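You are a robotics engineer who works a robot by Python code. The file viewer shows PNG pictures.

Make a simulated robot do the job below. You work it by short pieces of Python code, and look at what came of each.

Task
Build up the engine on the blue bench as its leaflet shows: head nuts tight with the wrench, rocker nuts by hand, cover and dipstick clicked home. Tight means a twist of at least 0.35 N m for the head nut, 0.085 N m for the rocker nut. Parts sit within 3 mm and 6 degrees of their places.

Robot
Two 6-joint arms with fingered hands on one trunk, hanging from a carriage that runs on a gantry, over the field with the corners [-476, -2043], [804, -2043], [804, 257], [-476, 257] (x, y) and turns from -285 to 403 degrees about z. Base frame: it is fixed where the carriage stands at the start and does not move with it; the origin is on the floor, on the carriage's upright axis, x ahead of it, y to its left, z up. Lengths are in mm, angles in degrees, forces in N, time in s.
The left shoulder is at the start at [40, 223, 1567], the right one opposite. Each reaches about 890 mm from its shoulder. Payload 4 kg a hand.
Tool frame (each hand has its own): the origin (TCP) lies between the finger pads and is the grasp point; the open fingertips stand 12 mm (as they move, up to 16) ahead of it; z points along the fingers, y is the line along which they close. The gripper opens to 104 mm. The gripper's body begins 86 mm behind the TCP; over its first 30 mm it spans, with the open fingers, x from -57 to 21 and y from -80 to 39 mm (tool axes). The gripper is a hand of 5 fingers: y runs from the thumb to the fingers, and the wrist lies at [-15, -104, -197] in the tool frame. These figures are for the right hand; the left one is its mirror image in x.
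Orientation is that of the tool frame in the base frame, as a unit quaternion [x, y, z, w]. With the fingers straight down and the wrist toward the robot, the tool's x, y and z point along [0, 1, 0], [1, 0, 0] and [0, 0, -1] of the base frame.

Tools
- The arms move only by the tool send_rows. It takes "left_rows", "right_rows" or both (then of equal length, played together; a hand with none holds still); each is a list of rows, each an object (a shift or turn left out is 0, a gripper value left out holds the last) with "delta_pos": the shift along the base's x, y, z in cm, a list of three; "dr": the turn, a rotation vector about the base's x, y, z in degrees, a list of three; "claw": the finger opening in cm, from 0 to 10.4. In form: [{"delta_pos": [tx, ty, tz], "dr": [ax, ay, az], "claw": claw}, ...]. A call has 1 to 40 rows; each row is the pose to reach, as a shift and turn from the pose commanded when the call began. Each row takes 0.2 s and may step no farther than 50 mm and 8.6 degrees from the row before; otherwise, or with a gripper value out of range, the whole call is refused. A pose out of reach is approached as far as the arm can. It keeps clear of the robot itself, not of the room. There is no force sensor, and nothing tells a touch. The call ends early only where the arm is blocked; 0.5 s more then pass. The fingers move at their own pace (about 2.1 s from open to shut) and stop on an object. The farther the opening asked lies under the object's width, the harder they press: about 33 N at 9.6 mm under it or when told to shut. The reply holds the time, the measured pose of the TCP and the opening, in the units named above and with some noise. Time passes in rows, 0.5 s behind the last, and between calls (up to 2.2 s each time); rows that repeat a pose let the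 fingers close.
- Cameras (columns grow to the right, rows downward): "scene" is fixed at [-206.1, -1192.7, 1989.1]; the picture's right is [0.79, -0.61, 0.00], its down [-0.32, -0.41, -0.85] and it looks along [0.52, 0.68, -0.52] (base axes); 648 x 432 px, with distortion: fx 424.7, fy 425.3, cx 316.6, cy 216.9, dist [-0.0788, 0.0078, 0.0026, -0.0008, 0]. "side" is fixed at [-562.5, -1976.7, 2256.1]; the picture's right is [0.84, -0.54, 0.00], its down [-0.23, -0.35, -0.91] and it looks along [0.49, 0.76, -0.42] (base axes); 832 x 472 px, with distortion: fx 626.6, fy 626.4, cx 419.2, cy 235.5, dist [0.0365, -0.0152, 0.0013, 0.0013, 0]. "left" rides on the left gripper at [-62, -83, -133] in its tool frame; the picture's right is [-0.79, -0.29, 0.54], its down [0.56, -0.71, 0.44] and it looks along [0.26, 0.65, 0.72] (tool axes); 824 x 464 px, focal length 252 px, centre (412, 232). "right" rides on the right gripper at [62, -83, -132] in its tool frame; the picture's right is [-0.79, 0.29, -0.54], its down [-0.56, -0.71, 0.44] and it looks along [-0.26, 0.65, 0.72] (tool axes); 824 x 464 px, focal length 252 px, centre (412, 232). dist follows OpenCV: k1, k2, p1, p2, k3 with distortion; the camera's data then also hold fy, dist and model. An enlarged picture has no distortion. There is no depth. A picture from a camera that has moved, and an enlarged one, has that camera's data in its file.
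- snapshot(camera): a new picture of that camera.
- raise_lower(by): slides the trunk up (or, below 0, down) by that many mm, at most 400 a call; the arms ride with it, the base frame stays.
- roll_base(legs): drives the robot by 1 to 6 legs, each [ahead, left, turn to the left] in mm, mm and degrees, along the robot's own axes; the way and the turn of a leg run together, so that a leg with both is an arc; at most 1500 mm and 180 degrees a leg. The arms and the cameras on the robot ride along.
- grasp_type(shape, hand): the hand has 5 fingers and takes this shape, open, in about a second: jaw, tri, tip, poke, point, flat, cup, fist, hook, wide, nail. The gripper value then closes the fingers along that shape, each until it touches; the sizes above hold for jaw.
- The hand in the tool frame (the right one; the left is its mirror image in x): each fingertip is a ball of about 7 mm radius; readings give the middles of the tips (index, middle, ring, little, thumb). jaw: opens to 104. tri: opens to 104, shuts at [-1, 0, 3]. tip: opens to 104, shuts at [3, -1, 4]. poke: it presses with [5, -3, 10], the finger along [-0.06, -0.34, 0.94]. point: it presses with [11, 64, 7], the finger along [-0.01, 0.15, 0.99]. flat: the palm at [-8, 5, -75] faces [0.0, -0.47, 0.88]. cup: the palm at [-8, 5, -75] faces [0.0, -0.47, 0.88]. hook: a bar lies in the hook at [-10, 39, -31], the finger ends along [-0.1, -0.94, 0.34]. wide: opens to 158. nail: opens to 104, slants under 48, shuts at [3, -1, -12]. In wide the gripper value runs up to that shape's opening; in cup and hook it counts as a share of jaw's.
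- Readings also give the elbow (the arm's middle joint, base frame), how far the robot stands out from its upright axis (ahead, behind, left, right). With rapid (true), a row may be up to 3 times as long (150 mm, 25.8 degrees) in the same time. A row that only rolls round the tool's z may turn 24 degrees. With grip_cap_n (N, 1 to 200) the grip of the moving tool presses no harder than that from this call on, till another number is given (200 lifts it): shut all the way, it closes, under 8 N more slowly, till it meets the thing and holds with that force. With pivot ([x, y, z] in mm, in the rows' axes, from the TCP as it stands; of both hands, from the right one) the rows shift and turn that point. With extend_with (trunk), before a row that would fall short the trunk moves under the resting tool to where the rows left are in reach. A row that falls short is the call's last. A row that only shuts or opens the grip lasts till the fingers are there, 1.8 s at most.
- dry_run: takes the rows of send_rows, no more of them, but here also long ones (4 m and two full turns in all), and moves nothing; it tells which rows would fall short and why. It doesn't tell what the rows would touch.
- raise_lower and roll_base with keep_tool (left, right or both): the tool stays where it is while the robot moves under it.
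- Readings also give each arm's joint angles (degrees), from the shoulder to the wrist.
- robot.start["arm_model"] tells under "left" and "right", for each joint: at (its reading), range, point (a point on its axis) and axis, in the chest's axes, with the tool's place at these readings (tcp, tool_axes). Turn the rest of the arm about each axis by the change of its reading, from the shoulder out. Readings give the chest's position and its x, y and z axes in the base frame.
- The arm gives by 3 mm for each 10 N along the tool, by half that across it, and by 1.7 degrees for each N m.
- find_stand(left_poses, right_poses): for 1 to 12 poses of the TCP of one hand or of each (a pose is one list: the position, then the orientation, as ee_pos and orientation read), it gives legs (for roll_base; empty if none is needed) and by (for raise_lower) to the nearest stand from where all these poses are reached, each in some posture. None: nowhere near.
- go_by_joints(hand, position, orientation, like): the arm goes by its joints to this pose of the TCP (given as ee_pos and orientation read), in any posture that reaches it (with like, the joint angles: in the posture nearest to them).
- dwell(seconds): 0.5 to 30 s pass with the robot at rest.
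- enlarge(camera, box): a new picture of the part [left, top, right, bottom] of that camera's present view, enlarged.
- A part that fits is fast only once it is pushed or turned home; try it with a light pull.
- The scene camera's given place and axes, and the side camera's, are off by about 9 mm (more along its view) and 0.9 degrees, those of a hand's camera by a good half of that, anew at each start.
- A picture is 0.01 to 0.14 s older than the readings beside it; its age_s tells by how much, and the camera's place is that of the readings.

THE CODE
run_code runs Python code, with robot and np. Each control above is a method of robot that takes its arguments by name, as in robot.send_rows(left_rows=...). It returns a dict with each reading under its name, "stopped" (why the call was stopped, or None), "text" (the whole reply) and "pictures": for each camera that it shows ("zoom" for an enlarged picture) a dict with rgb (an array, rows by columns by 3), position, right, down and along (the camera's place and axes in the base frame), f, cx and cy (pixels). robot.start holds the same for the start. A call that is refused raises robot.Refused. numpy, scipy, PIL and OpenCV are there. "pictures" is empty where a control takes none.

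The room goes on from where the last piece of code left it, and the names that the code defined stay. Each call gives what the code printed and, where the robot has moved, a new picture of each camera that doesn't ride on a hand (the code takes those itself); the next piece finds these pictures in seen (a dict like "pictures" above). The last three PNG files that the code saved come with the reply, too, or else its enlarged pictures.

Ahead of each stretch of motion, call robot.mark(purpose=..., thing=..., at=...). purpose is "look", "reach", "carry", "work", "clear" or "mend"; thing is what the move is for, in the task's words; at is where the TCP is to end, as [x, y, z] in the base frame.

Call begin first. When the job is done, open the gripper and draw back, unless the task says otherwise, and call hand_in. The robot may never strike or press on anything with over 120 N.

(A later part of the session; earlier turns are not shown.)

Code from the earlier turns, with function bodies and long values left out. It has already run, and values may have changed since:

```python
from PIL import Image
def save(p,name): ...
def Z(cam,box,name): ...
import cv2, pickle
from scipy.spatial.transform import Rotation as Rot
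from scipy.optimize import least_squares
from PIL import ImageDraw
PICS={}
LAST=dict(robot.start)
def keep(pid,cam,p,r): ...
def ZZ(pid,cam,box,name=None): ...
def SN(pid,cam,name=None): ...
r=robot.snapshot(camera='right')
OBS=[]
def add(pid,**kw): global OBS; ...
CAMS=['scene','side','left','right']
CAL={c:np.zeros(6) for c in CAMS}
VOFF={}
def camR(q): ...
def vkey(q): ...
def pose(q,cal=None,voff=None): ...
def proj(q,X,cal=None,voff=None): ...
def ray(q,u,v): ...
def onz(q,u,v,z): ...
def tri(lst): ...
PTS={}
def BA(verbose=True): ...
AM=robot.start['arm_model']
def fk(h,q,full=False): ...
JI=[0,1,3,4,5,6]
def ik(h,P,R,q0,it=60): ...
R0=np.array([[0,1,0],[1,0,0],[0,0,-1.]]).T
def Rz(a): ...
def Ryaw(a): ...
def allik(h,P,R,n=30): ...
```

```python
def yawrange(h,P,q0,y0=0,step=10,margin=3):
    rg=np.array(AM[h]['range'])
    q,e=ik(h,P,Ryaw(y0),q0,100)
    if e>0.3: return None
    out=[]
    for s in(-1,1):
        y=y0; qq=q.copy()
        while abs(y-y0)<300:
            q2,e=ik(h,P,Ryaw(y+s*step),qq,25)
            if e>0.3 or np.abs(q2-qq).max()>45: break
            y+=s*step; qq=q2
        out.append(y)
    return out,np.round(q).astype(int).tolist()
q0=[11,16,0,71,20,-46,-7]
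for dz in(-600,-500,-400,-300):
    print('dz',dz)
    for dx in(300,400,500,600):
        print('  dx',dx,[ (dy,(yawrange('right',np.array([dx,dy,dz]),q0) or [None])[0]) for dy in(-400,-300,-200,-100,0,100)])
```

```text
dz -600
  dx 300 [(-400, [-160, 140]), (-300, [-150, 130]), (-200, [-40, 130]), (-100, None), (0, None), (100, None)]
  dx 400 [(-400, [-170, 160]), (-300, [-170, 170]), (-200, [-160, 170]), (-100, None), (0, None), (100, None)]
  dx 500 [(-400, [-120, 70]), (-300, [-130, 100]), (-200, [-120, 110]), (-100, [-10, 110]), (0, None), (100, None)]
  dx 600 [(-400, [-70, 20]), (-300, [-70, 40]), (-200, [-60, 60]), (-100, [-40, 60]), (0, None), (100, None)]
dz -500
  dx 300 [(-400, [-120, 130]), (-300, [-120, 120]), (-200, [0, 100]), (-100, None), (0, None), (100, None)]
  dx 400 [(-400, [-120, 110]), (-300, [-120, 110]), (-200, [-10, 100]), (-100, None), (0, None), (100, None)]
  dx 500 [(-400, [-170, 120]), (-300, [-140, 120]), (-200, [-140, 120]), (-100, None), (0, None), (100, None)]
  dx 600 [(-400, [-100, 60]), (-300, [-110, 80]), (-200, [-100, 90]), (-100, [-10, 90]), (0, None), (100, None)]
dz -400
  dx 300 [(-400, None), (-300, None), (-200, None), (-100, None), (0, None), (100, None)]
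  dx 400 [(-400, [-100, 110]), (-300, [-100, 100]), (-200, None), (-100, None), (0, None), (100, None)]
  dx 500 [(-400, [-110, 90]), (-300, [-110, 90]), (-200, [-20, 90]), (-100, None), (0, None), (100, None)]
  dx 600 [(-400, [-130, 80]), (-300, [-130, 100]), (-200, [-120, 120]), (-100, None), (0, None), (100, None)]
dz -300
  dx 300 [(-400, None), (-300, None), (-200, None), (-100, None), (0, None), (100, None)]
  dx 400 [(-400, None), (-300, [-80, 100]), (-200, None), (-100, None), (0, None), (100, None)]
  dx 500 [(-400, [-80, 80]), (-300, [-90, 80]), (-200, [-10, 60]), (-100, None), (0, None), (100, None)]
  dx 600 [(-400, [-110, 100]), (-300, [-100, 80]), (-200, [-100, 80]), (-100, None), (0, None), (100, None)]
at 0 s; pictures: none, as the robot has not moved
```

```python
def ortho(pid,c,half,z,s=None,grid=10,name=None,size=700):
    # top view, base +x up, +y left
    q=PICS[pid]; s=s or size/(2*half); n=int(2*half*s)
    jj,ii=np.meshgrid(np.arange(n),np.arange(n))
    X=np.stack([c[0]+half-ii/s,c[1]+half-jj/s,np.full(ii.shape,float(z))],-1)
    uv=proj(q,X).astype(np.float32)
    im=cv2.remap(q['rgb'],uv[...,0],uv[...,1],cv2.INTER_CUBIC)
    I=Image.fromarray(im).convert('RGBA'); O=Image.new('RGBA',I.size,(0,0,0,0)); d=ImageDraw.Draw(O)
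    if grid:
        for x in np.arange(np.ceil((c[0]-half)/grid)*grid,c[0]+half,grid):
            i=(c[0]+half-x)*s; d.line([(0,i),(n,i)],fill=(0,255,255,60)); d.text((2,i-10),'%d'%x,fill=(255,255,0,255))
        for y in np.arange(np.ceil((c[1]-half)/grid)*grid,c[1]+half,grid):
            j=(c[1]+half-y)*s; d.line([(j,0),(j,n)],fill=(0,255,255,60)); d.text((j+1,n-12),'%d'%y,fill=(255,255,0,255))
    I=Image.alpha_composite(I,O).convert('RGB')
    if name: I.save(name)
    return I
def hcat(ims,name):
    ims=[Image.fromarray(i) if isinstance(i,np.ndarray) else i for i in ims]
    W=sum(i.width for i in ims);H=max(i.height for i in ims); o=Image.new('RGB',(W,H)); x=0
    for i in ims: o.paste(i,(x,0)); x+=i.width
    o.save(name); return o
add('S4',hdFL=(172,204),hdFR=(306,284),hdBR=(392,221),rs1=(298,78),rs2=(346,105),plug=(244,173),vs1=(263,146),vs2=(310,174),ring=(349,392),prh2=(372,169),tube=(175,12),bFR=(127,168),bBR=(328,86))
add('C4',hdFL=(119,177),hdFR=(252,260),hdBR=(313,183),hdBL=(181,105),rs1=(226,65),rs2=(274,92),plug=(192,165),vs1=(197,122),vs2=(244,151),ring=(300,362),bFR=(64,123),bBR=(218,21))
add('C2',rs1=(452,330),rs2=(504,362),hdBL=(403,374))
add('S2',rs1=(512,281),rs2=(557,305),plug=(462,369),hdFL=(394,398),hdBR=(600,414))
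add('R2',hdFL=(569,388),g1=(657,160),gp1=(597,144),gp2=(622,156),gp3=(628,122))
add('S3',g1=(412,271),g2=(518,216),g3=(603,272),g4=(496,328),g5=(556,327),g6=(594,306),gp1=(331,241),gp2=(361,260),gp3=(395,231),gp4=(362,214),knob=(257,213),K2=(138,163))
add('C3',g1=(280,202),g2=(344,148),g3=(415,192),g4=(352,250),g5=(395,244),g6=(417,224),gp3=(260,166),gp4=(233,153),gp2=(240,193),knob=(181,184))
OBS=[o for o in OBS if not(o[0]=='S3' and o[1]=='gp1')]
BA()
hcat([ortho('S3',(760,-590),130,841,grid=20),ortho('C3',(760,-590),130,841,grid=20)],'a.png')
hcat([ortho('S4',(520,-590),90,862,grid=10),ortho('C4',(520,-590),90,862,grid=10)],'b.png')
hcat([ortho('R2',(534,-397),90,940.3,grid=10),ortho('C2',(534,-397),90,940.3,grid=10)],'c.png')
```

```text
scene [  0.28   0.36 -12.18] [ 0.15 -0.15  0.25]
side [2.4  0.3  9.17] [-0.64 -0.13 -0.24]
left [-0.55 -0.88  3.21] [ 0.19 -0.2   0.06]
right [-0.13  1.76 -3.4 ] [-0.34  0.15  0.02]
B1 [ 540.01 -213.26  847.58] [('R1', 1.3), ('S1', 1.3), ('C1', 0.4), ('C2', 0.6), ('R2', 1.0), ('L2', 0.3)]
B2 [ 592.34 -231.85  847.7 ] [('R1', 0.3), ('R2', 0.9), ('L2', 0.4)]
HH [ 463.85 -229.56  852.45] [('R1', 0.5), ('S1', 0.2), ('C1', 0.4), ('R2', 0.3)]
K1 [ 588.72 -154.68  844.33] [('R1', 0.2), ('S1', 0.1), ('C1', 0.9), ('C2', 2.9), ('L2', 0.7)]
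K2 [ 692.23 -384.19  839.66] [('C2', 1.0), ('S2', 1.1), ('R2', 1.9), ('L1', 0.1), ('S3', 0.9)]
N1 [543.14  65.62 840.82] [('R1', 0.4), ('S1', 0.6), ('C1', 0.0), ('L0', 1.9)]
N2 [545.2   -0.94 842.4 ] [('R1', 0.1), ('S1', 0.1), ('C1', 0.3), ('L0', 0.2)]
N3 [ 522.08 -153.31  842.95] [('R1', 0.3), ('S1', 0.4), ('C1', 0.7), ('L2', 0.5)]
N4 [428.41 -97.   834.73] [('R1', 0.1), ('S1', 0.1), ('C1', 0.2)]
P1 [ 464.25 -119.89  902.6 ] [('R1', 0.3), ('S1', 0.2), ('C1', 0.2)]
P2 [ 463.8  -174.72  903.12] [('R1', 0.5), ('S1', 0.5), ('C1', 0.4)]
T1 [489.62 -89.58 850.  ] [('R1', 0.9), ('S1', 1.3)]
V1 [421.66  49.59 843.36] [('R1', 0.4), ('S1', 0.9), ('C1', 0.6)]
V2 [556.18 -65.67 849.87] [('R1', 1.6), ('S1', 0.5), ('C1', 0.3), ('L2', 1.1)]
bBL [ 617.19 -305.62  837.71] [('R1', 0.2), ('R2', 0.2), ('L0', 0.3)]
bBR [ 617.14 -489.7   838.01] [('C2', 0.4), ('S2', 0.3), ('S4', 0.3), ('C4', 0.5)]
bFL [ 475.84 -305.73  837.88] [('R1', 0.4), ('S1', 0.9), ('C1', 0.7), ('C2', 0.0), ('R2', 0.7)]
bFR [ 475.86 -490.56  838.71] [('C2', 0.3), ('S2', 0.4), ('R2', 0.1), ('S4', 0.3), ('C4', 0.1)]
g1 [ 765.44 -570.86  842.72] [('R2', 0.2), ('S3', 0.1), ('C3', 0.3)]
g2 [ 857.99 -564.88  844.86] [('S3', 0.1), ('C3', 0.1)]
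g3 [ 866.71 -633.91  841.53] [('S3', 0.2), ('C3', 0.2)]
g4 [ 770.34 -642.81  843.66] [('S3', 0.3), ('C3', 0.4)]
g5 [ 803.93 -660.02  842.2 ] [('S3', 0.5), ('C3', 0.7)]
g6 [ 836.35 -658.15  843.35] [('S3', 0.0), ('C3', 0.1)]
gp2 [ 750.16 -540.37  837.94] [('R2', 0.2), ('S3', 0.2), ('C3', 0.1)]
gp3 [ 783.72 -532.93  842.49] [('R2', 0.9), ('S3', 0.2), ('C3', 0.7)]
gp4 [ 778.44 -507.1   841.79] [('S3', 0.0), ('C3', 0.1)]
h1 [ 590.28 -381.02  940.01] [('S1', 0.6), ('C2', 0.2), ('S2', 0.4), ('R2', 0.1)]
hdBR [ 547.03 -638.49  871.38] [('S4', 0.4), ('C4', 0.2), ('S2', 0.3)]
hdFL [ 456.79 -561.54  869.75] [('S4', 0.6), ('C4', 0.2), ('S2', 1.2), ('R2', 115.0)]
hdFR [ 478.24 -653.99  870.18] [('S4', 0.1), ('C4', 0.1)]
knob [ 656.42 -547.37  913.86] [('C2', 0.4), ('S2', 0.9), ('R2', 2.0), ('S3', 1.0), ('C3', 0.7)]
plug [ 469.86 -607.55  915.36] [('S4', 0.3), ('C4', 0.0), ('S2', 0.3)]
ring [ 469.64 -704.86  838.82] [('S4', 0.4), ('C4', 0.4)]
rs1 [ 526.76 -577.18  934.88] [('S4', 0.6), ('C4', 0.1), ('C2', 0.4), ('S2', 0.9)]
rs2 [ 533.45 -611.    936.16] [('S4', 0.4), ('C4', 0.8), ('C2', 1.4), ('S2', 0.1)]
sA [ 498.16 -350.34 1000.62] [('R1', 0.7), ('S1', 0.3), ('C1', 1.0), ('C2', 0.7), ('S2', 0.5), ('R2', 0.5)]
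sB [ 569.39 -350.48 1000.89] [('S1', 0.4), ('C1', 1.1), ('R2', 0.7)]
sC [ 569.65 -445.13 1000.85] [('S1', 0.4), ('C2', 0.5), ('S2', 0.7), ('R2', 0.6)]
sD [ 498.42 -445.37 1001.09] [('S1', 0.3), ('C1', 1.0), ('C2', 0.4), ('S2', 0.1), ('R2', 0.4)]
tube [ 511.59 -482.8   926.38] [('S1', 1.0), ('C2', 0.9), ('S2', 1.4), ('R2', 0.2), ('S4', 0.4)]
vs1 [ 505.3  -576.92  898.63] [('S4', 0.5), ('C4', 0.5)]
vs2 [ 511.98 -610.57  899.34] [('S4', 0.4), ('C4', 0.5)]
at 0 s; pictures: a.png, b.png, c.png
```

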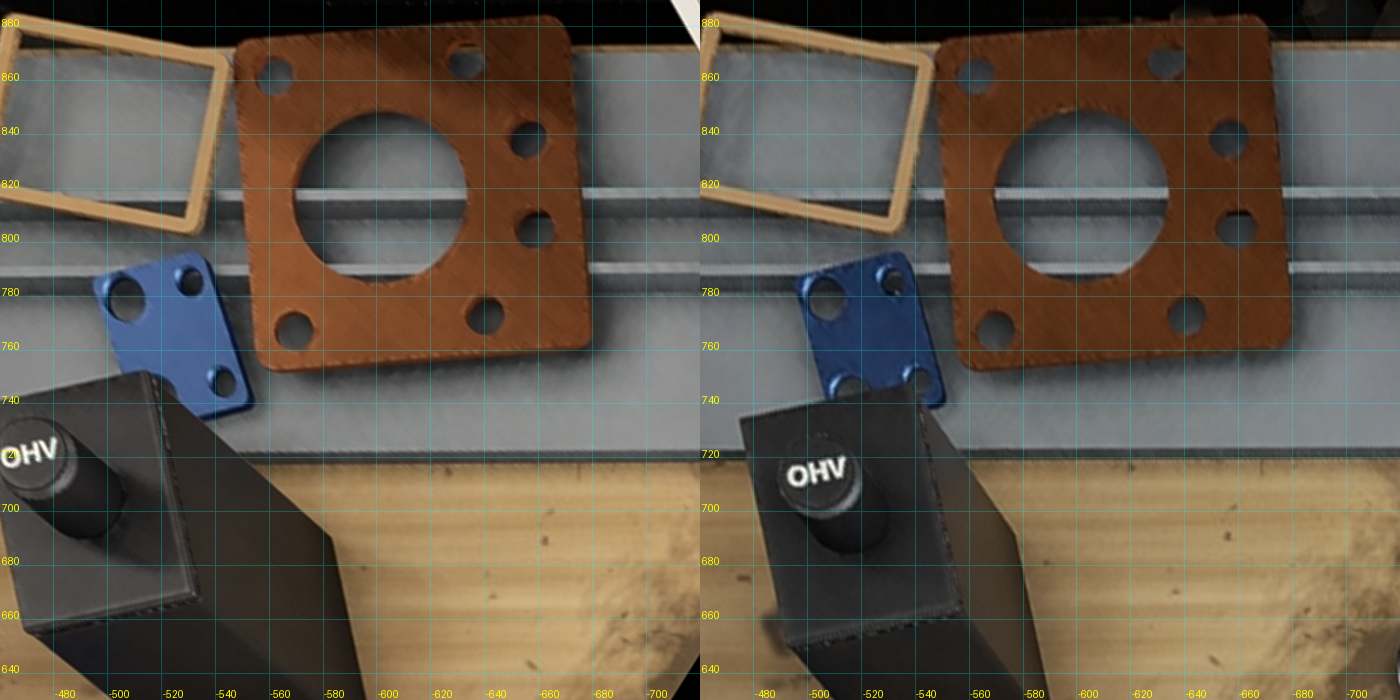

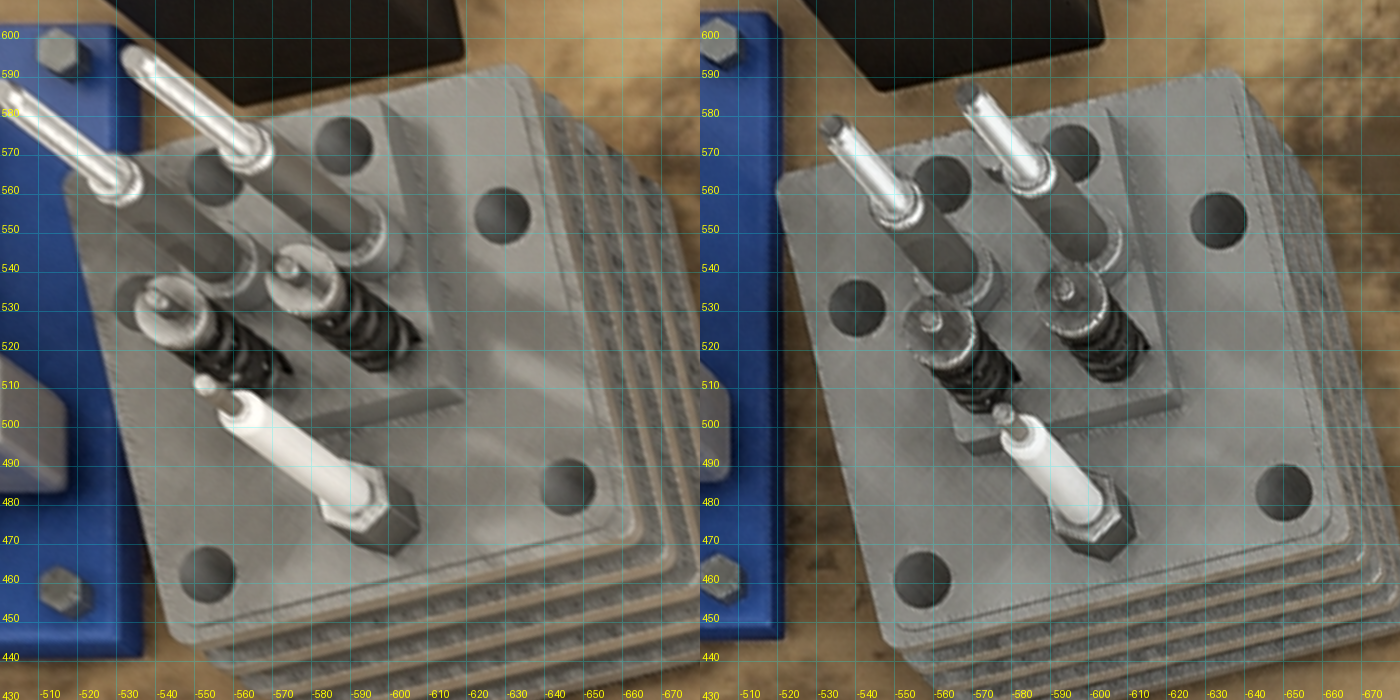

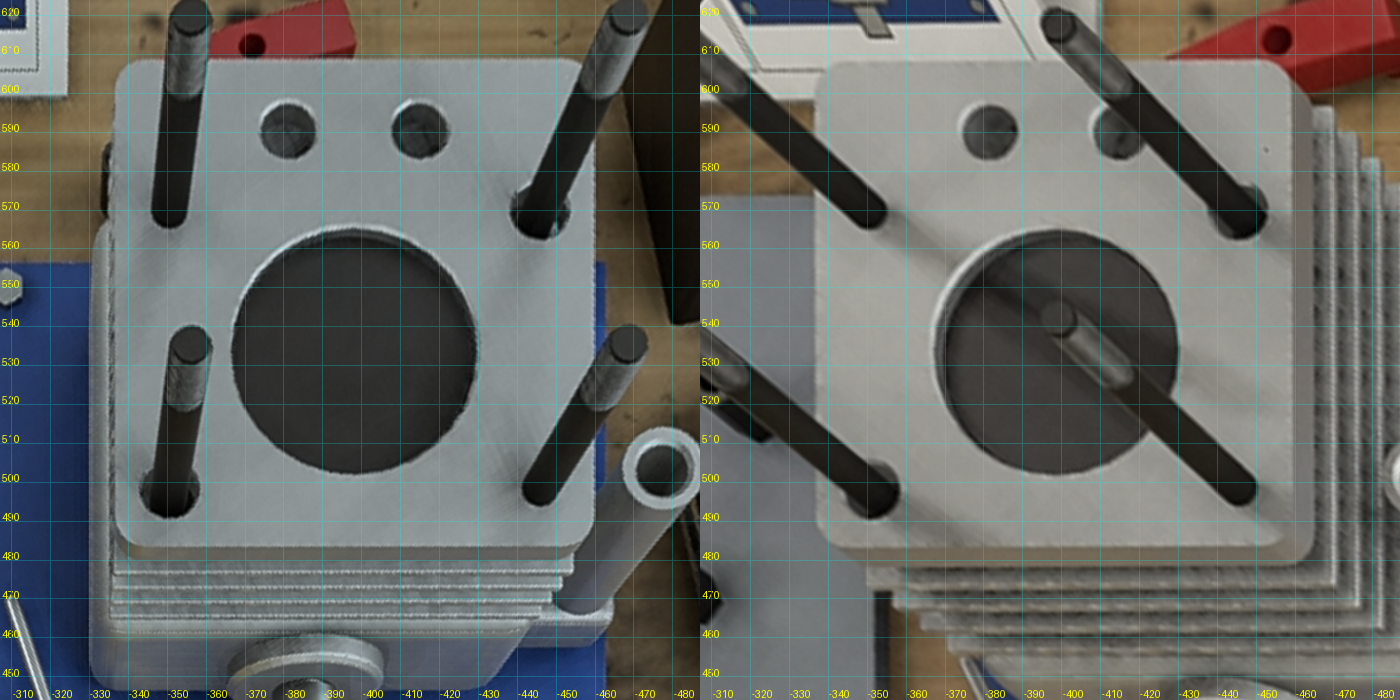

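```python
OBS=[o for o in OBS if not(o[0]=='R2' and o[1]=='hdFL')]
add('R2',hdBL=(569,388))
ZZ('S5','side',[395,225,505,345]);ZZ('C5','scene',[295,190,405,310]);SN('R0','right')
add('S5',lfTL=(345,28),lfTR=(583,178),lfBL=(234,268))
add('C5',lfTL=(237,31),lfTR=(489,181),lfBL=(146,248),lfBR=(372,417))
add('R0',lfTR=(423,101),lfBR=(347,209))
add('L0',lfBR=(731,118),lfTL=(193,143))
BA(False)
for k in('lfTL','lfTR','lfBL','lfBR','hdBL','hdFL','hdFR','hdBR','rs1','rs2','plug','vs1','vs2'): print(k,PTS[k])
for z in(843,845,847): print('T2',onz('L1',771,337,z))
print('T2 base',onz('L1',718,408,826.5))
print('mat corner',tri([('R1',75,161),('S1',167,148),('C1',83,147)]), tri([('R1',738,262),('L0',693,177)]))
print('bench corner',tri([('S1',120,157),('C1',35,158)]))
a=ZZ('R3','right',[0,150,60,200]); b=ZZ('R4','right',[150,175,230,235]); 
c=ZZ('L3','left',[520,350,600,410]); d=ZZ('L4','left',[670,350,770,420])
hcat([a['rgb'],b['rgb']],'a.png');hcat([c['rgb'],d['rgb']],'b.png')
e=ZZ('L5','left',[740,200,824,340]);f=ZZ('R5','right',[265,245,330,315]);hcat([e['rgb'],f['rgb']],'c.png')
```

```text
lfTL [ 825.63   88.9  1090.44]
lfTR [ 832.14 -324.18 1088.91]
lfBL [679.23  87.72 828.89]
lfBR [ 682.9  -322.58  836.48]
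hdBL [ 525.41 -544.75  871.05]
hdFL [ 456.97 -560.14  868.82]
hdFR [ 478.56 -652.97  869.6 ]
hdBR [ 547.37 -637.53  870.83]
rs1 [ 527.08 -576.27  934.48]
rs2 [ 533.79 -610.07  935.69]
plug [ 470.17 -606.56  914.89]
vs1 [ 505.6  -575.99  898.23]
vs2 [ 512.31 -609.61  898.85]
T2 [ 652.81 -346.18  843.  ]
T2 [ 651.99 -344.31  845.  ]
T2 [ 651.18 -342.44  847.  ]
T2 base [ 651.21 -342.07  826.5 ]
mat corner [442.94  72.85 828.36] [ 652.69 -263.67  831.69]
bench corner [418.21 101.03 813.32]
at 0 s; pictures: a.png, b.png, c.png
```

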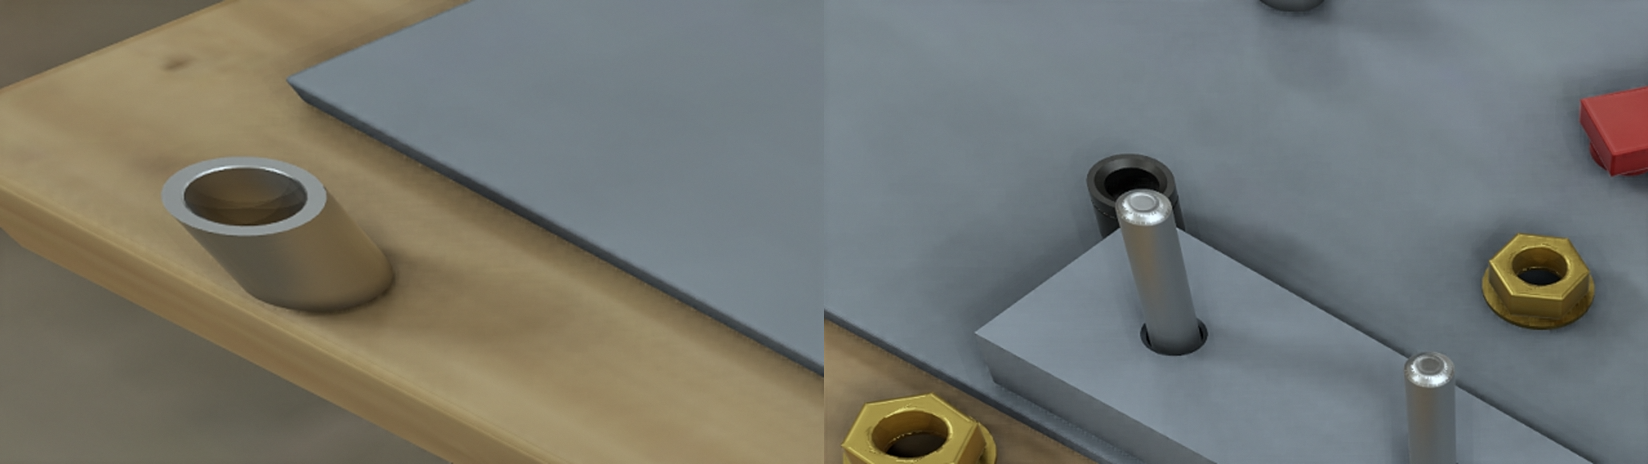

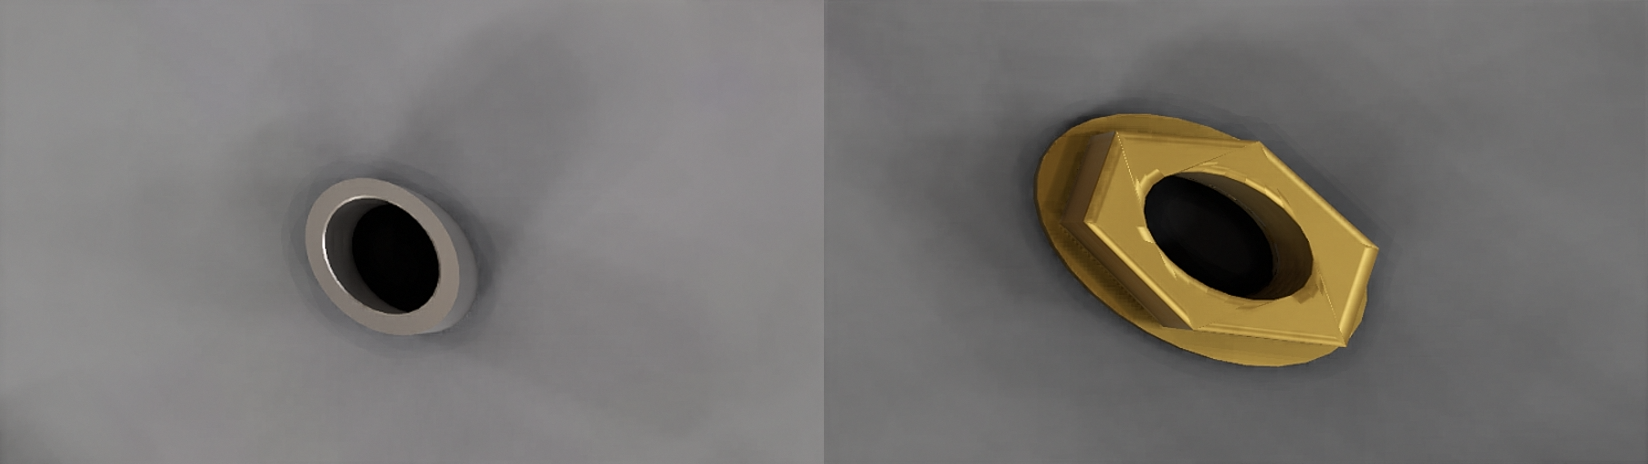

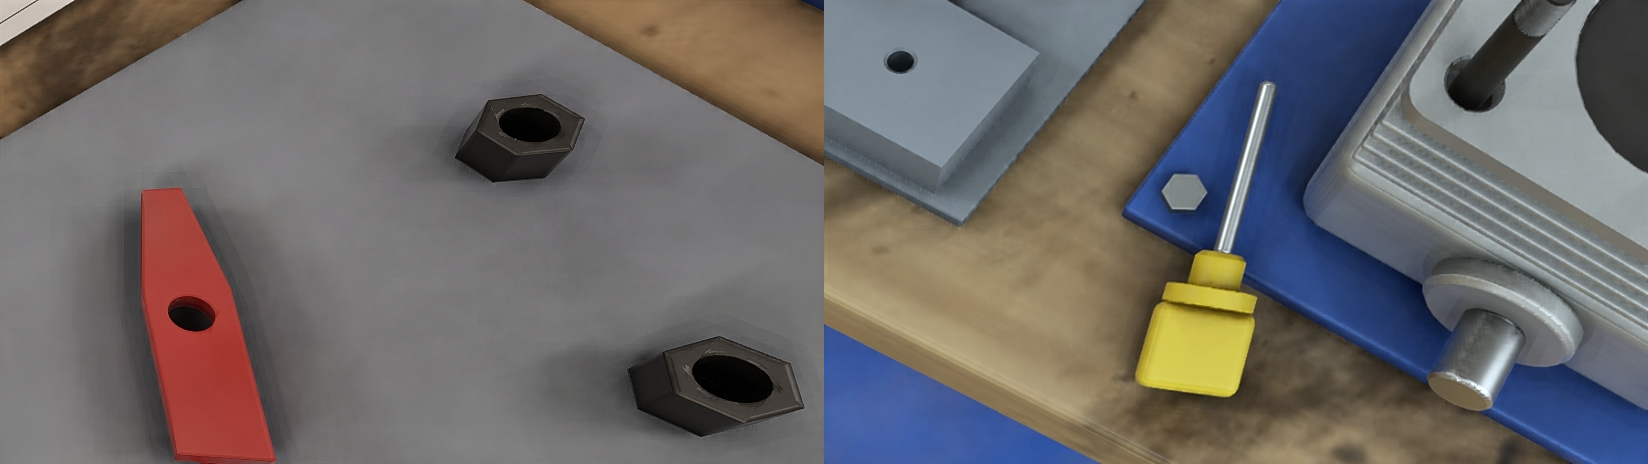

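```python
def mirror_q(q): return [q[0],q[1],0,q[3],-q[4],q[5],-q[6]]
print(fk('left',mirror_q([11,16,0,71,20,-46,-7]))[0],fk('right',[11,16,0,71,20,-46,-7])[0])
def yawset(h,P,step=10):
    # yaws reachable in the wrist-bent-down posture (joint 6 <0)
    ok=[]; q=None
    for y in range(-180,181,step):
        good=False
        seeds=([q] if q is not None else [])+[[15,15,0,70,0,-55,(-y if h=='right' else -y)],[15,0,0,70,40,-70,-y],[15,0,0,70,-40,-70,-y]]
        for s in seeds:
            qq,e=ik(h,P,Ryaw(y),np.clip(s,-170,170),40)
            if e<0.3 and qq[5]<0 and qq[3]>15: good=True;q=qq;break
        if good: ok.append(y)
    out=[]
    for y in ok:
        if out and y-out[-1][1]==step: out[-1][1]=y
        else: out.append([y,y])
    return out
T=dict(V1=(422,50,838),N1=(543,66,840),T1=(490,-90,842),T2=(651,-342,838),sAup=(498,-350,1040),sAdn=(498,-350,950),sCup=(570,-445,1040),sCdn=(570,-445,950),sD=(498,-445,1000),top=(590,-415,1100))
for B in([130,-480,1520],[130,-560,1540],[160,-520,1540]):
    print(B)
    for k,P in T.items(): print('   ',k,yawset('left',np.array(P,float)-B,15))
```

```text
[ 532.93  504.48 -524.43] [ 531.5  -401.02 -588.94]
[130, -480, 1520]
    V1 [[-60, 165]]
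    N1 [[-15, 90]]
    T1 [[-90, 165]]
    T2 [[-60, 45]]
    sAup [[-90, -45]]
    sAdn [[-90, -15]]
    sCup [[-90, -90]]
    sCdn [[-90, -60]]
    sD []
    top [[-90, -75]]
[130, -560, 1540]
    V1 [[0, 120]]
    N1 []
    T1 [[-45, 135]]
    T2 [[-45, 45]]
    sAup [[-90, 15]]
    sAdn [[-90, 150]]
    sCup [[-90, -30]]
    sCdn [[-90, -15], [150, 150], [180, 180]]
    sD [[-90, -30]]
    top [[-90, -15]]
[160, -520, 1540]
    V1 [[-30, 150]]
    N1 [[15, 90]]
    T1 [[-90, 165]]
    T2 [[-60, 60]]
    sAup [[-90, -15]]
    sAdn [[-90, 0], [150, 150]]
    sCup [[-90, -60]]
    sCdn [[-90, -45], [180, 180]]
    sD [[-90, -75]]
    top [[-90, -45]]
at 0 s; pictures: none, as the robot has not moved
```

```python
print(fk('left',[11,16,0,71,20,-46,-7]))
def yawset(h,P,step=15,flip=False):
    ok=[]; q=None; sg=1 if h=='right' else -1
    for y in range(-180,181,step):
        good=False
        seeds=([q] if q is not None else [])+[[15,15,0,70,a,-60,-sg*y] for a in(0,50,-50)]
        for s in seeds:
            s=np.array(s,float)
            if flip and s[5]<0: s[4]=s[4]+180 if s[4]<=0 else s[4]-180; s[5]*=-1; s[6]=s[6]+180 if s[6]<=0 else s[6]-180
            qq,e=ik(h,P,Ryaw(y),np.clip(s,-170,170),40)
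            if e<0.3 and (qq[5]<0)!=flip and qq[3]>15: good=True;q=qq;break
        if good: ok.append(y)
    out=[]
    for y in ok:
        if out and y-out[-1][1]==step: out[-1][1]=y
        else: out.append([y,y])
    return out
for B in([160,-480,1520],[190,-560,1520],[200,-620,1540]):
    print(B)
    for k,P in T.items(): print('   ',k,yawset('left',np.array(P,float)-B),yawset('left',np.array(P,float)-B,flip=True))
```

```text
(array([ 531.36,  400.82, -589.09]), array([[-0.,  1., -0.],
       [ 1.,  0.,  0.],
       [ 0., -0., -1.]]))
[160, -480, 1520]
    V1 [[-60, 180]] [[-180, -180], [-45, 30], [180, 180]]
    N1 [[-15, 105]] [[0, 15]]
    T1 [[-150, 165]] [[-165, 15], [60, 120]]
    T2 [[-75, 60]] [[-60, -15], [15, 75]]
    sAup [[-90, -45]] [[-120, -30]]
    sAdn [[-120, -30]] [[-135, -30], [15, 45], [120, 120]]
    sCup [] [[-120, -45]]
    sCdn [[-150, -75]] [[-135, -45], [135, 165]]
    sD [] [[-120, -45]]
    top [[-75, -75]] [[-105, -45]]
[190, -560, 1520]
    V1 [[-15, 150]] [[0, 45]]
    N1 [[15, 105]] []
    T1 [[-105, 180]] [[-75, 15]]
    T2 [[-90, 90]] [[-75, -15], [30, 105]]
    sAup [[-105, 0]] [[-120, -30], [30, 75], [105, 105]]
    sAdn [[-120, 30], [135, 135]] [[-135, -15], [30, 120]]
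    sCup [[-90, -45]] [[-120, -30]]
    sCdn [[-135, -30]] [[-150, -30], [15, 30], [120, 120]]
    sD [[-105, -45]] [[-120, -30]]
    top [[-75, -30]] [[-105, -30], [30, 30]]
[200, -620, 1540]
    V1 [[30, 120]] [[60, 60]]
    N1 [] []
    T1 [[-45, 150]] [[-30, 30]]
    T2 [[-75, 90]] [[-60, 0], [30, 105]]
    sAup [[-105, 120]] [[-120, -30], [45, 105]]
    sAdn [[-120, 150]] [[-150, -15], [45, 120]]
    sCup [[-105, -15]] [[-120, -15], [30, 60], [105, 105]]
    sCdn [[-135, 15], [135, 150]] [[-150, -15], [30, 120]]
    sD [[-105, -15]] [[-135, -15], [30, 60], [120, 120]]
    top [[-90, 0]] [[-105, -30], [30, 105]]
at 0 s; pictures: none, as the robot has not moved
```

```python
import time
def toch(P,R,B):  # B=(x,y,heading,z)
    Rb=Rz(B[2]); return Rb.T@(np.array(P,float)-[B[0],B[1],B[3]]), Rb.T@R
def yawsetB(h,P,B,flip=False,step=15):
    p,_=toch(P,R0,B); return [[a+B[2],b+B[2]] for a,b in yawset(h,p,step,flip)]
t0=time.time()
for B in([30,-400,-30,1520],[60,-400,-45,1520],[100,-450,-30,1520]):
    print(B)
    for k,P in T.items(): print('   ',k,yawsetB('left',P,B),yawsetB('left',P,B,flip=True))
print(time.time()-t0)
```

```text
[30, -400, -30, 1520]
    V1 [[-75, -15], [15, 150]] [[-210, -195], [-60, 0], [105, 150]]
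    N1 [[-30, 105]] [[30, 30]]
    T1 [[-165, 150]] [[-210, -180], [-105, -15], [150, 150]]
    T2 [[-60, 45]] [[-45, -30], [15, 45]]
    sAup [[-135, 90]] [[-150, -60], [30, 60]]
    sAdn [[-150, 105]] [[-180, -45], [15, 90]]
    sCup [[-135, 90]] [[-165, -45], [15, 75]]
    sCdn [[-165, 120]] [[-150, -45], [15, 120]]
    sD [[-135, -15], [90, 105]] [[-165, -45], [0, 75]]
    top [[-120, 75]] [[-135, -45], [15, 60]]
[60, -400, -45, 1520]
    V1 [[-150, -150], [-60, -60], [30, 135]] [[-225, -180], [-60, 30], [90, 135]]
    N1 [[30, 135]] [[-15, 15], [75, 120]]
    T1 [[-195, -45], [0, 120]] [[-225, 15], [105, 135]]
    T2 [[-105, 90]] [[-90, -30], [45, 60]]
    sAup [[-165, 75]] [[-180, -75], [45, 45]]
    sAdn [[-180, 90]] [[-195, -60], [30, 75]]
    sCup [[-150, 75]] [[-165, -75], [-30, -30], [30, 45]]
    sCdn [[-165, 105]] [[-195, -60], [15, 75]]
    sD [[-150, 75]] [[-180, -75], [0, 60]]
    top [[-150, 60]] [[-150, -75], [-30, -15]]
[100, -450, -30, 1520]
    V1 [[-60, -45], [30, 150]] [[-210, -180], [-45, 30], [105, 150]]
    N1 [[-15, 0], [30, 135]] [[90, 120]]
    T1 [[-180, -30], [0, 150]] [[-210, -30], [135, 150]]
    T2 [[-105, 90]] [[-90, -15], [30, 90]]
    sAup [[-135, 90]] [[-150, -60], [30, 60]]
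    sAdn [[-150, 105]] [[-180, -45], [15, 90]]
    sCup [[-135, 15], [60, 90]] [[-150, -60], [15, 60]]
    sCdn [[-150, 120]] [[-180, -45], [15, 90]]
    sD [[-135, -30], [105, 105]] [[-150, -60], [0, 75]]
    top [[-120, 75]] [[-135, -60], [30, 45]]
79.67878484725952
at 0 s; pictures: none, as the robot has not moved
```

```python
_K={}
for h in AM:
    ax=np.array(AM[h]['axis'],float); n=np.linalg.norm(ax,axis=1); ax[n>0]/=n[n>0,None]
    Ks=np.array([[[0,-a[2],a[1]],[a[2],0,-a[0]],[-a[1],a[0],0]] for a in ax])
    _K[h]=(ax,np.array(AM[h]['point'],float),Ks,Ks@Ks,np.array(AM[h]['at']),np.array(AM[h]['tcp']),np.array(AM[h]['tool_axes']).T,np.array(AM[h]['range']))
I3=np.eye(3)
def fk(h,q,full=False):
    ax,pt,K,K2,at,tcp,TA,_=_K[h]; d=np.radians(np.asarray(q,float)-at)
    Rs=I3+np.sin(d)[:,None,None]*K+(1-np.cos(d))[:,None,None]*K2
    R=I3;t=np.zeros(3);pts=np.empty((7,3));axs=np.empty((7,3))
    for i in range(7):
        pts[i]=R@pt[i]+t; axs[i]=R@ax[i]
        R=R@Rs[i]; t=pts[i]-R@pt[i]
    return (R@tcp+t,R@TA,pts,axs) if full else (R@tcp+t,R@TA)
def ik(h,P,R,q0,it=60):
    q=np.array(q0,float); rg=_K[h][7]
    for k in range(it):
        p,r,pts,axs=fk(h,q,True)
        e=np.concatenate([P-p,cv2.Rodrigues(R@r.T)[0].ravel()*200])
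        if e@e<0.0025: break
        J=np.concatenate([np.cross(axs[JI],p-pts[JI]),axs[JI]*200],1).T
        dq=np.degrees(np.linalg.solve(J.T@J+np.eye(6)*4,J.T@e)); m=np.abs(dq).max()
        if m>15: dq*=15/m
        q[JI]+=dq; q=np.clip(q,rg[:,0],rg[:,1])
    return q,np.linalg.norm(e)
t0=time.time()
B1=[90,-430,-38,1530]
q=np.array(robot.start['left_joint angles'])
for s in np.linspace(0,1,11):
    B=[B1[0]*s,B1[1]*s,B1[2]*s,1566]
    q,e=ik('left',*toch([621.8,-32.6,980.6],R0,B),q); print(round(s,1),q.round(0),round(e,1))
for k,P in dict(T,V2=(556,-66,842)).items(): print('   ',k,yawsetB('left',P,B1))
print(time.time()-t0)
```

```text
0.0 [  41.  -17.    0.   26.  149.   34. -152.] 0.0
0.1 [  27.  -11.    0.   51.  161.   42. -165.] 0.0
0.2 [  20.   -3.    0.   63.  164.   47. -168.] 28.5
0.3 [  14.    6.    0.   73.  164.   50. -167.] 70.0
0.4 [   8.   16.    0.   80.  164.   52. -164.] 110.9
0.5 [   1.   26.    0.   87.  164.   53. -158.] 149.1
0.6 [  -7.   38.    0.   91.  164.   50. -149.] 180.0
0.7 [ -17.   50.    0.   93.  164.   44. -138.] 195.7
0.8 [ -28.   60.    0.   91.  164.   35. -125.] 188.5
0.9 [ -40.   67.    0.   87.  164.   23. -108.] 149.1
1.0 [-52.  70.   0.  84. 164.  17. -75.] 44.1
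    V1 [[-53, -53], [37, 142]]
    N1 [[37, 127]]
    T1 [[-188, -38], [7, 142]]
    T2 [[-98, 97]]
    sAup [[-158, 82]]
    sAdn [[-158, 97]]
    sCup [[-143, 82]]
    sCdn [[-158, 112]]
    sD [[-143, 7], [67, 97]]
    top [[-143, 67]]
    V2 [[-83, -23], [7, 142]]
8.098296642303467
at 0 s; pictures: none, as the robot has not moved
```

```python
def handpts(h):
    s=1 if h=='right' else -1
    P=np.array([[11,58,3],[-10,59,4],[-31,59,0],[-55,55,-18],[0,-60,2],[21,39,-90],[-57,39,-90],[21,-80,-100],[-57,-80,-100],[62,-83,-132],[-15,-104,-197]],float); P[:,0]*=s; return P
def leafgap(W): # distance in front of the leaflet plane
    n=np.array([-1,0,0.573]); n/=np.linalg.norm(n); return (W-[681,0,830])@n
qs=np.array(robot.start['left_joint angles'])
for B1 in([80,-410,-35,1566],[60,-400,-35,1566]):
  for PA,yA in(([500,20,1040],-50),([480,30,1000],-55)):
    q,e=ik('left',*toch(PA,Ryaw(yA),[0,0,0,1566]),[15,-10,0,70,-40,-50,0]); print(PA,q.round(0),e)
    for s in np.linspace(0,1,9):
        p,R=fk('left',qs+(q-qs)*s); W=p+[0,0,1566]+handpts('left')@R.T; print('    ',(p+[0,0,1566]).round(0),'minz',W[:,2].min().round(0),'leaf',leafgap(W).min().round(0))
    for s in np.linspace(0,1,6):
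        B=[B1[0]*s,B1[1]*s,B1[2]*s,1566]
        q,e=ik('left',*toch(PA,Ryaw(yA),B),q); print(round(s,1),q.round(0),round(e,1))
  break
```

```text
[500, 20, 1040] [ 11. -23.   0.  84.   4. -71. -51.] 16.594033392882263
     [622. -33. 981.] minz 977.0 leaf 73.0
     [ 671.  -32. 1012.] minz 991.0 leaf 57.0
     [ 697.  -45. 1053.] minz 1017.0 leaf 66.0
     [ 697.  -66. 1086.] minz 1042.0 leaf 91.0
     [ 675.  -86. 1100.] minz 1055.0 leaf 120.0
     [ 640.  -91. 1093.] minz 1052.0 leaf 145.0
     [ 598.  -74. 1072.] minz 1039.0 leaf 164.0
     [ 552.  -30. 1048.] minz 1029.0 leaf 177.0
     [ 501.   35. 1035.] minz 1030.0 leaf 200.0
0.0 [ 11. -23.   0.  84.   4. -71. -51.] 16.6
0.2 [  3.  -7.   0.  99.  19. -76. -45.] 0.0
0.4 [-10.  18.   0. 109.  37. -67. -33.] 0.0
0.6 [-32.  49.   0. 112.  53. -38. -19.] 0.0
0.8 [-64.  68.   0.  96.  -5.   9.  54.] 31.5
1.0 [-66. 101.   0. 114.  99.  51. -27.] 370.2
[480, 30, 1000] [  9. -21.   0.  81.  10. -69. -57.] 0.001154428574472415
     [622. -33. 981.] minz 977.0 leaf 73.0
     [ 666.  -29. 1006.] minz 985.0 leaf 57.0
     [ 689.  -39. 1038.] minz 1005.0 leaf 65.0
     [ 688.  -58. 1065.] minz 1024.0 leaf 87.0
     [ 666.  -76. 1075.] minz 1032.0 leaf 115.0
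     [ 629.  -83. 1066.] minz 1025.0 leaf 141.0
     [ 584.  -69. 1043.] minz 1010.0 leaf 162.0
     [ 534.  -30. 1017.] minz 997.0 leaf 178.0
     [ 480.   30. 1000.] minz 996.0 leaf 201.0
0.0 [  9. -21.   0.  81.  10. -69. -57.] 0.0
0.2 [  1.  -4.   0.  95.  24. -72. -51.] 0.0
0.4 [-12.  19.   0. 104.  42. -63. -42.] 0.0
0.6 [-31.  45.   0. 106.  61. -38. -35.] 0.0
0.8 [-55.  75.   0.  95. 151. -11. -98.] 0.0
1.0 [ -66.   74.    0.   69.  164.  -36. -136.] 128.4
at 0 s; pictures: none, as the robot has not moved
```

```python
def margin(h,q):
    rg=_K[h][7]; m=np.minimum(q-rg[:,0],rg[:,1]-q)[JI].min()
    return min(m,abs(q[5])-10,q[3]-20)
def best(h,P,yaws,B):
    sg=1 if h=='right' else -1; out=(-99,None,None)
    for y in yaws:
        p,R=toch(P,Ryaw(y),B)
        if np.linalg.norm(p+R@[-15*sg,-104,-197]-[40,-223*sg,0])>680: continue
        q,e=ik(h,p,R,[10,20,0,75,0,-60,-sg*(y-B[2])],25)
        if e<0.3 and q[5]<0:
            m=margin(h,q)
            if m>out[0]: out=(m,y,q)
    return out
TG=dict(V1=((422,50,836),(0,30,60,90)),N1=((543,66,840),(0,30,60,90)),T1=((490,-90,842),(-60,-40,-20)),T2=((651,-342,838),(-100,-88)),
        Cup=((570,-445,1030),(-45,)),Cdn=((570,-445,950),(-45,)),D1=((498,-445,1010),(-90,)),D2=((498,-445,1010),(0,)),B1_=((570,-350,1000),(45,)),B2_=((570,-350,1000),(-45,)),top=((590,-415,1110),(-45,-20)))
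res=[];t0=time.time()
for x in(20,70,120,170):
  for y in(-480,-430,-380,-330):
    for hd in(-15,-25,-35,-45):
      for z in(1480,1530):
        B=[x,y,hd,z]; ms=[]
        for k,(P,ys) in TG.items():
            ms.append(best('left',P,ys,B)[0])
            if ms[-1]<-50: break
        res.append((min(ms),B,np.round(ms).tolist()))
res.sort(key=lambda r:-r[0])
for r in res[:12]: print(r)
print(time.time()-t0)
hcat([ortho('R4',(480,-105),40,852.5,grid=10),ortho('R1',(530,-110),190,838,grid=20)],'a.png');
```

```text
(np.float64(16.111526043751837), [20, -480, -35, 1480], [25.0, 29.0, 26.0, 17.0, 26.0, 39.0, 24.0, 16.0, 22.0, 28.0, 17.0])
(np.float64(10.990380628490541), [70, -430, -45, 1530], [20.0, 33.0, 13.0, 33.0, 24.0, 37.0, 22.0, 11.0, 24.0, 27.0, 13.0])
(np.float64(10.265058152025603), [70, -480, -45, 1530], [20.0, 20.0, 10.0, 28.0, 23.0, 31.0, 21.0, 19.0, 26.0, 14.0, 11.0])
(np.float64(9.87365880560559), [70, -480, -35, 1530], [29.0, 20.0, 28.0, 16.0, 26.0, 35.0, 25.0, 10.0, 27.0, 30.0, 16.0])
(np.float64(7.405101676041159), [20, -380, -45, 1480], [18.0, 34.0, 7.0, 36.0, 26.0, 37.0, 23.0, 11.0, 16.0, 26.0, 18.0])
(np.float64(7.127889556609832), [20, -430, -35, 1480], [27.0, 39.0, 18.0, 21.0, 29.0, 33.0, 27.0, 7.0, 23.0, 29.0, 21.0])
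(np.float64(6.7830065111629985), [70, -480, -35, 1480], [18.0, 38.0, 20.0, 42.0, 18.0, 31.0, 17.0, 7.0, 22.0, 22.0, 9.0])
(np.float64(4.449645922221222), [70, -380, -45, 1530], [22.0, 34.0, 10.0, 34.0, 28.0, 30.0, 25.0, 4.0, 23.0, 28.0, 18.0])
(np.float64(2.0085134903733035), [70, -430, -35, 1530], [29.0, 31.0, 20.0, 20.0, 28.0, 27.0, 27.0, 2.0, 19.0, 30.0, 20.0])
(np.float64(1.2181032181252078), [120, -480, -35, 1530], [23.0, 33.0, 24.0, 40.0, 20.0, 30.0, 19.0, 1.0, 21.0, 24.0, 10.0])
(np.float64(1.1424072783941135), [120, -430, -45, 1530], [16.0, 28.0, 6.0, 43.0, 19.0, 31.0, 17.0, 1.0, 22.0, 22.0, 8.0])
(np.float64(0.6602813095170976), [20, -330, -45, 1480], [22.0, 34.0, 1.0, 35.0, 31.0, 30.0, 28.0, 5.0, 17.0, 28.0, 24.0])
12.997552394866943
at 0 s; pictures: a.png
```

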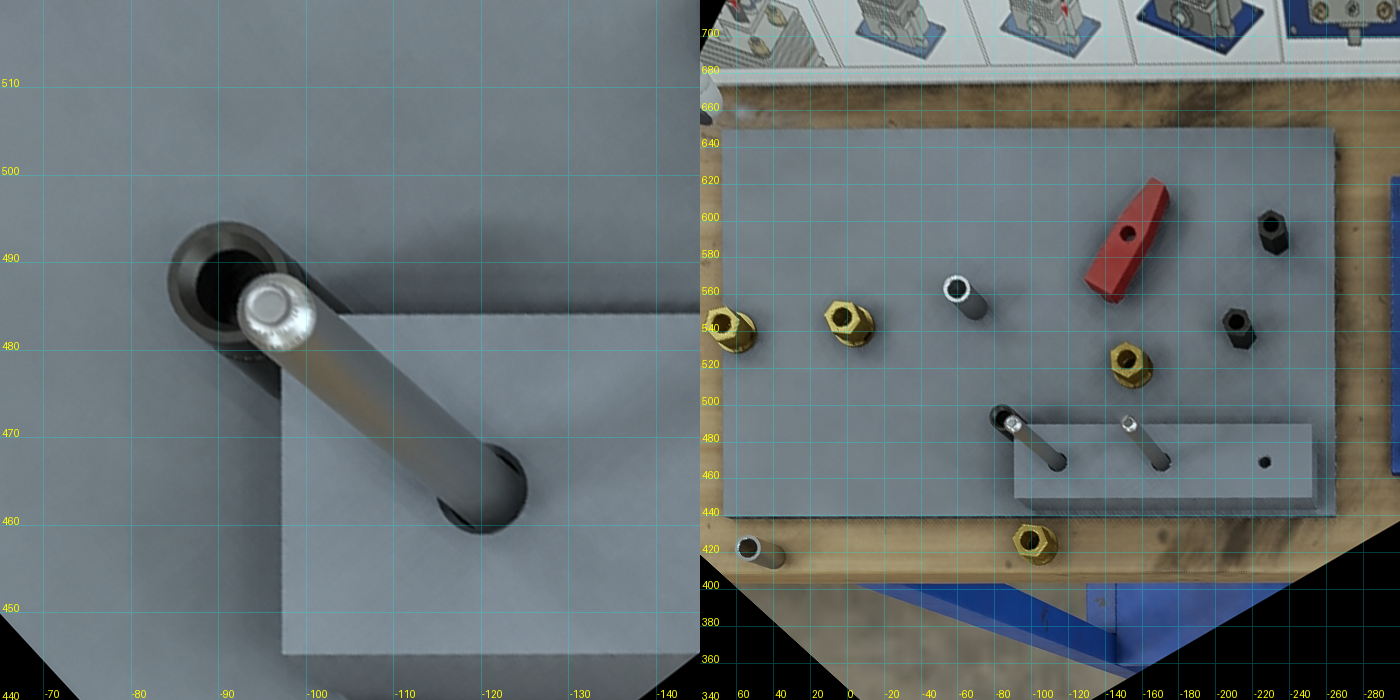

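```python
from scipy.spatial.transform import Slerp
CMD={'left':[np.array([621.8,-32.6,980.6]),R0.copy()],'right':[np.array([378.3,-379.5,1206.4]),R0.copy()]}
def meas(h,r=None):
    r=r or LAST; return np.array(r[h+'_ee_pos'],float),Rot.from_quat(r[h+'_orientation']).as_matrix()
def yawof(R): return np.degrees(np.arctan2(R[1,1],R[0,1]))
def upd(r):
    global LAST
    if 'left_ee_pos' in r: LAST=r
    if r.get('stopped'): print('STOPPED:',r['stopped'])
    return r
def st(h,tips=False):
    p,R=meas(h); e=p-CMD[h][0]; er=np.degrees(Rot.from_matrix(R@CMD[h][1].T).as_rotvec())
    print(h,'t',LAST['t'],'pos',p,'yaw %.1f'%yawof(R),'err',e,er,'gap',LAST[h+'_finger_gap'],'q',np.round(LAST[h+'_joint angles']).astype(int).tolist())
    if tips: print('   tips',LAST[h+'_fingertips'])
def W(p=None,R=None,claw=None,v=45,w=8,n=None,d=None): return dict(p=p,R=R,claw=claw,v=v,w=w,n=n,d=d)
def poses(h,wps,start=None):
    p,R=start or CMD[h]; out=[]
    for k in wps:
        p1=p.copy() if k['p'] is None else np.array(k['p'],float)
        if k['d'] is not None: p1=p1+np.array(k['d'],float)
        R1=R if k['R'] is None else (Ryaw(k['R']) if np.isscalar(k['R']) else k['R'])
        rv=Rot.from_matrix(R1@R.T).as_rotvec()
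        n=k['n'] or int(max(1,np.ceil(np.linalg.norm(p1-p)/k['v']-1e-6),np.ceil(np.degrees(np.linalg.norm(rv))/k['w']-1e-6)))
        for i in range(1,n+1): out.append((p+(p1-p)*i/n,Rot.from_rotvec(rv*i/n).as_matrix()@R,k['claw']))
        p,R=p1,R1
    return out
def torows(h,ps):
    p0,Rc=CMD[h]; rows=[]; 
    for p,R,c in ps:
        row={'delta_pos':((p-p0)/10).tolist(),'dr':np.degrees(Rot.from_matrix(R@Rc.T).as_rotvec()).tolist()}
        if c is not None: row['claw']=c/10
        rows.append(row)
    return rows
def _prep(L,Rr):
    P={}
    if L: P['left']=poses('left',L) if isinstance(L[0],dict) else list(L)
    if Rr: P['right']=poses('right',Rr) if isinstance(Rr[0],dict) else list(Rr)
    n=max(len(v) for v in P.values())
    for v in P.values(): v+= [(v[-1][0],v[-1][1],None)]*(n-len(v))
    return P,n
def dry(L=None,R=None):
    P,n=_prep(L,R)
    if n>40:
        ix=np.unique(np.round(np.linspace(0,n-1,40)).astype(int)); P={h:[v[i] for i in ix] for h,v in P.items()}
    r=robot.dry_run(**{h+'_rows':torows(h,v) for h,v in P.items()}); print('dry(%d):'%n,r['text']); return r
def go(L=None,R=None,cap=None,quiet=False,**kw):
    P,n=_prep(L,R)
    for i in range(0,n,40):
        a={h+'_rows':torows(h,v[i:i+40]) for h,v in P.items()}
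        if cap is not None: a['grip_cap_n']=cap
        r=upd(robot.send_rows(**a,**kw))
        for h,v in P.items(): CMD[h]=[v[i:i+40][-1][0].copy(),v[i:i+40][-1][1].copy()]
        if r.get('stopped'): print(r['text']); break
    if not quiet:
        for h in P: st(h)
    return r
def mark(purpose,thing,at): robot.mark(purpose=purpose,thing=thing,at=[float(x) for x in at])
def quat(R): return Rot.from_matrix(R).as_quat().tolist()
wp=[W((490,25,1040),-40,claw=34,v=35)]
dry(wp)
mark('reach','dowel sleeve',(422,50,838))
upd(robot.grasp_type(shape='tri',hand='left')); st('left',True)
r=go(wp); print(r['text']); print(r['pictures'].keys())
SN('L10','left','a.png');
```

```text
dry(5): left hand would fall short: row 1, 2, 3, 4, 5 (row 1: the arm would meet the robot's body; short by 16.0 mm and 4.0 degrees; another posture of the arm reaches the last pose; with extend_with the robot looks for a place from which the rows are in reach)
left fingertips at the last pose, as now bent (base frame): [[527.0, -21.0, 1037.0], [542.0, -5.0, 1036.0], [555.0, 11.0, 1040.0], [567.0, 32.0, 1058.0], [445.0, 63.0, 1038.0]]
left t 0.9 pos [621.4 -32.4 981.1] yaw 0.0 err [-0.4  0.2  0.5] [0. 0. 0.] gap 103.8 q [41, -17, 0, 26, 148, 34, -152]
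   tips [[-10.8, 57.8, 3.4], [9.9, 59.1, 3.5], [26.5, -6.8, -49.6], [42.2, -10.9, -54.6], [-0.3, -60.2, 1.7]]
left t 1.7 pos [608.3 -26.2 988.5] yaw -4.5 err [118.3 -51.2 -51.5] [ 0.21  0.1  35.54] gap 66.9 q [31, -16, 0, 42, 158, 39, -168]
t: 1.7
left_ee_pos: [608.3, -26.2, 988.5]
left_orientation: [0.734, 0.679, 0.0, -0.002]
left_finger_gap: 66.9
left_shape: tri
left_fingertips: [[-8.8, 40.3, 3.8], [10.5, 40.0, 3.9], [26.4, -7.1, -55.0], [42.3, -9.8, -62.4], [-0.4, -42.3, 2.3]]
left_joint angles: [31.4, -16.2, 0.0, 42.3, 158.2, 38.8, -167.9]
left_elbow: [237.1, 127.6, 1299.4]
left hand out of reach, approached as far as the arm can: row 1 (row 1: the arm would meet the robot's body; short by 14.0 mm and 4.0 degrees)
right_ee_pos: [378.2, -379.2, 1205.7]
right_orientation: [0.707, 0.707, 0.0, 0.0]
right_finger_gap: 103.6
right_shape: jaw
right_fingertips: [[10.4, 58.6, 2.6], [-9.5, 58.7, 3.5], [-30.6, 59.5, -0.6], [-55.0, 54.7, -18.4], [0.2, -58.3, 2.0]]
right_joint angles: [-37.5, 74.4, 0.0, 135.0, 19.4, -50.9, 61.3]
right_elbow: [7.8, -554.9, 1472.9]
left joints allow a turn about the tool's z of: [0.0, 0.0]
trunk travel left (down, up): [-740.0, 60.0]
robot x, y, heading: [-0.2, 2.9, -0.3]
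stands out: [679.0, 94.0, 292.0, 633.0]
chest position: [0.0, 0.6, 1566.4]
chest axes: [[1.0, 0.0, -0.0001], [0.0, 1.0, 0.0], [0.0001, 0.0, 1.0]]
dict_keys([])
at 2 s; pictures: scene, side, a.png
```

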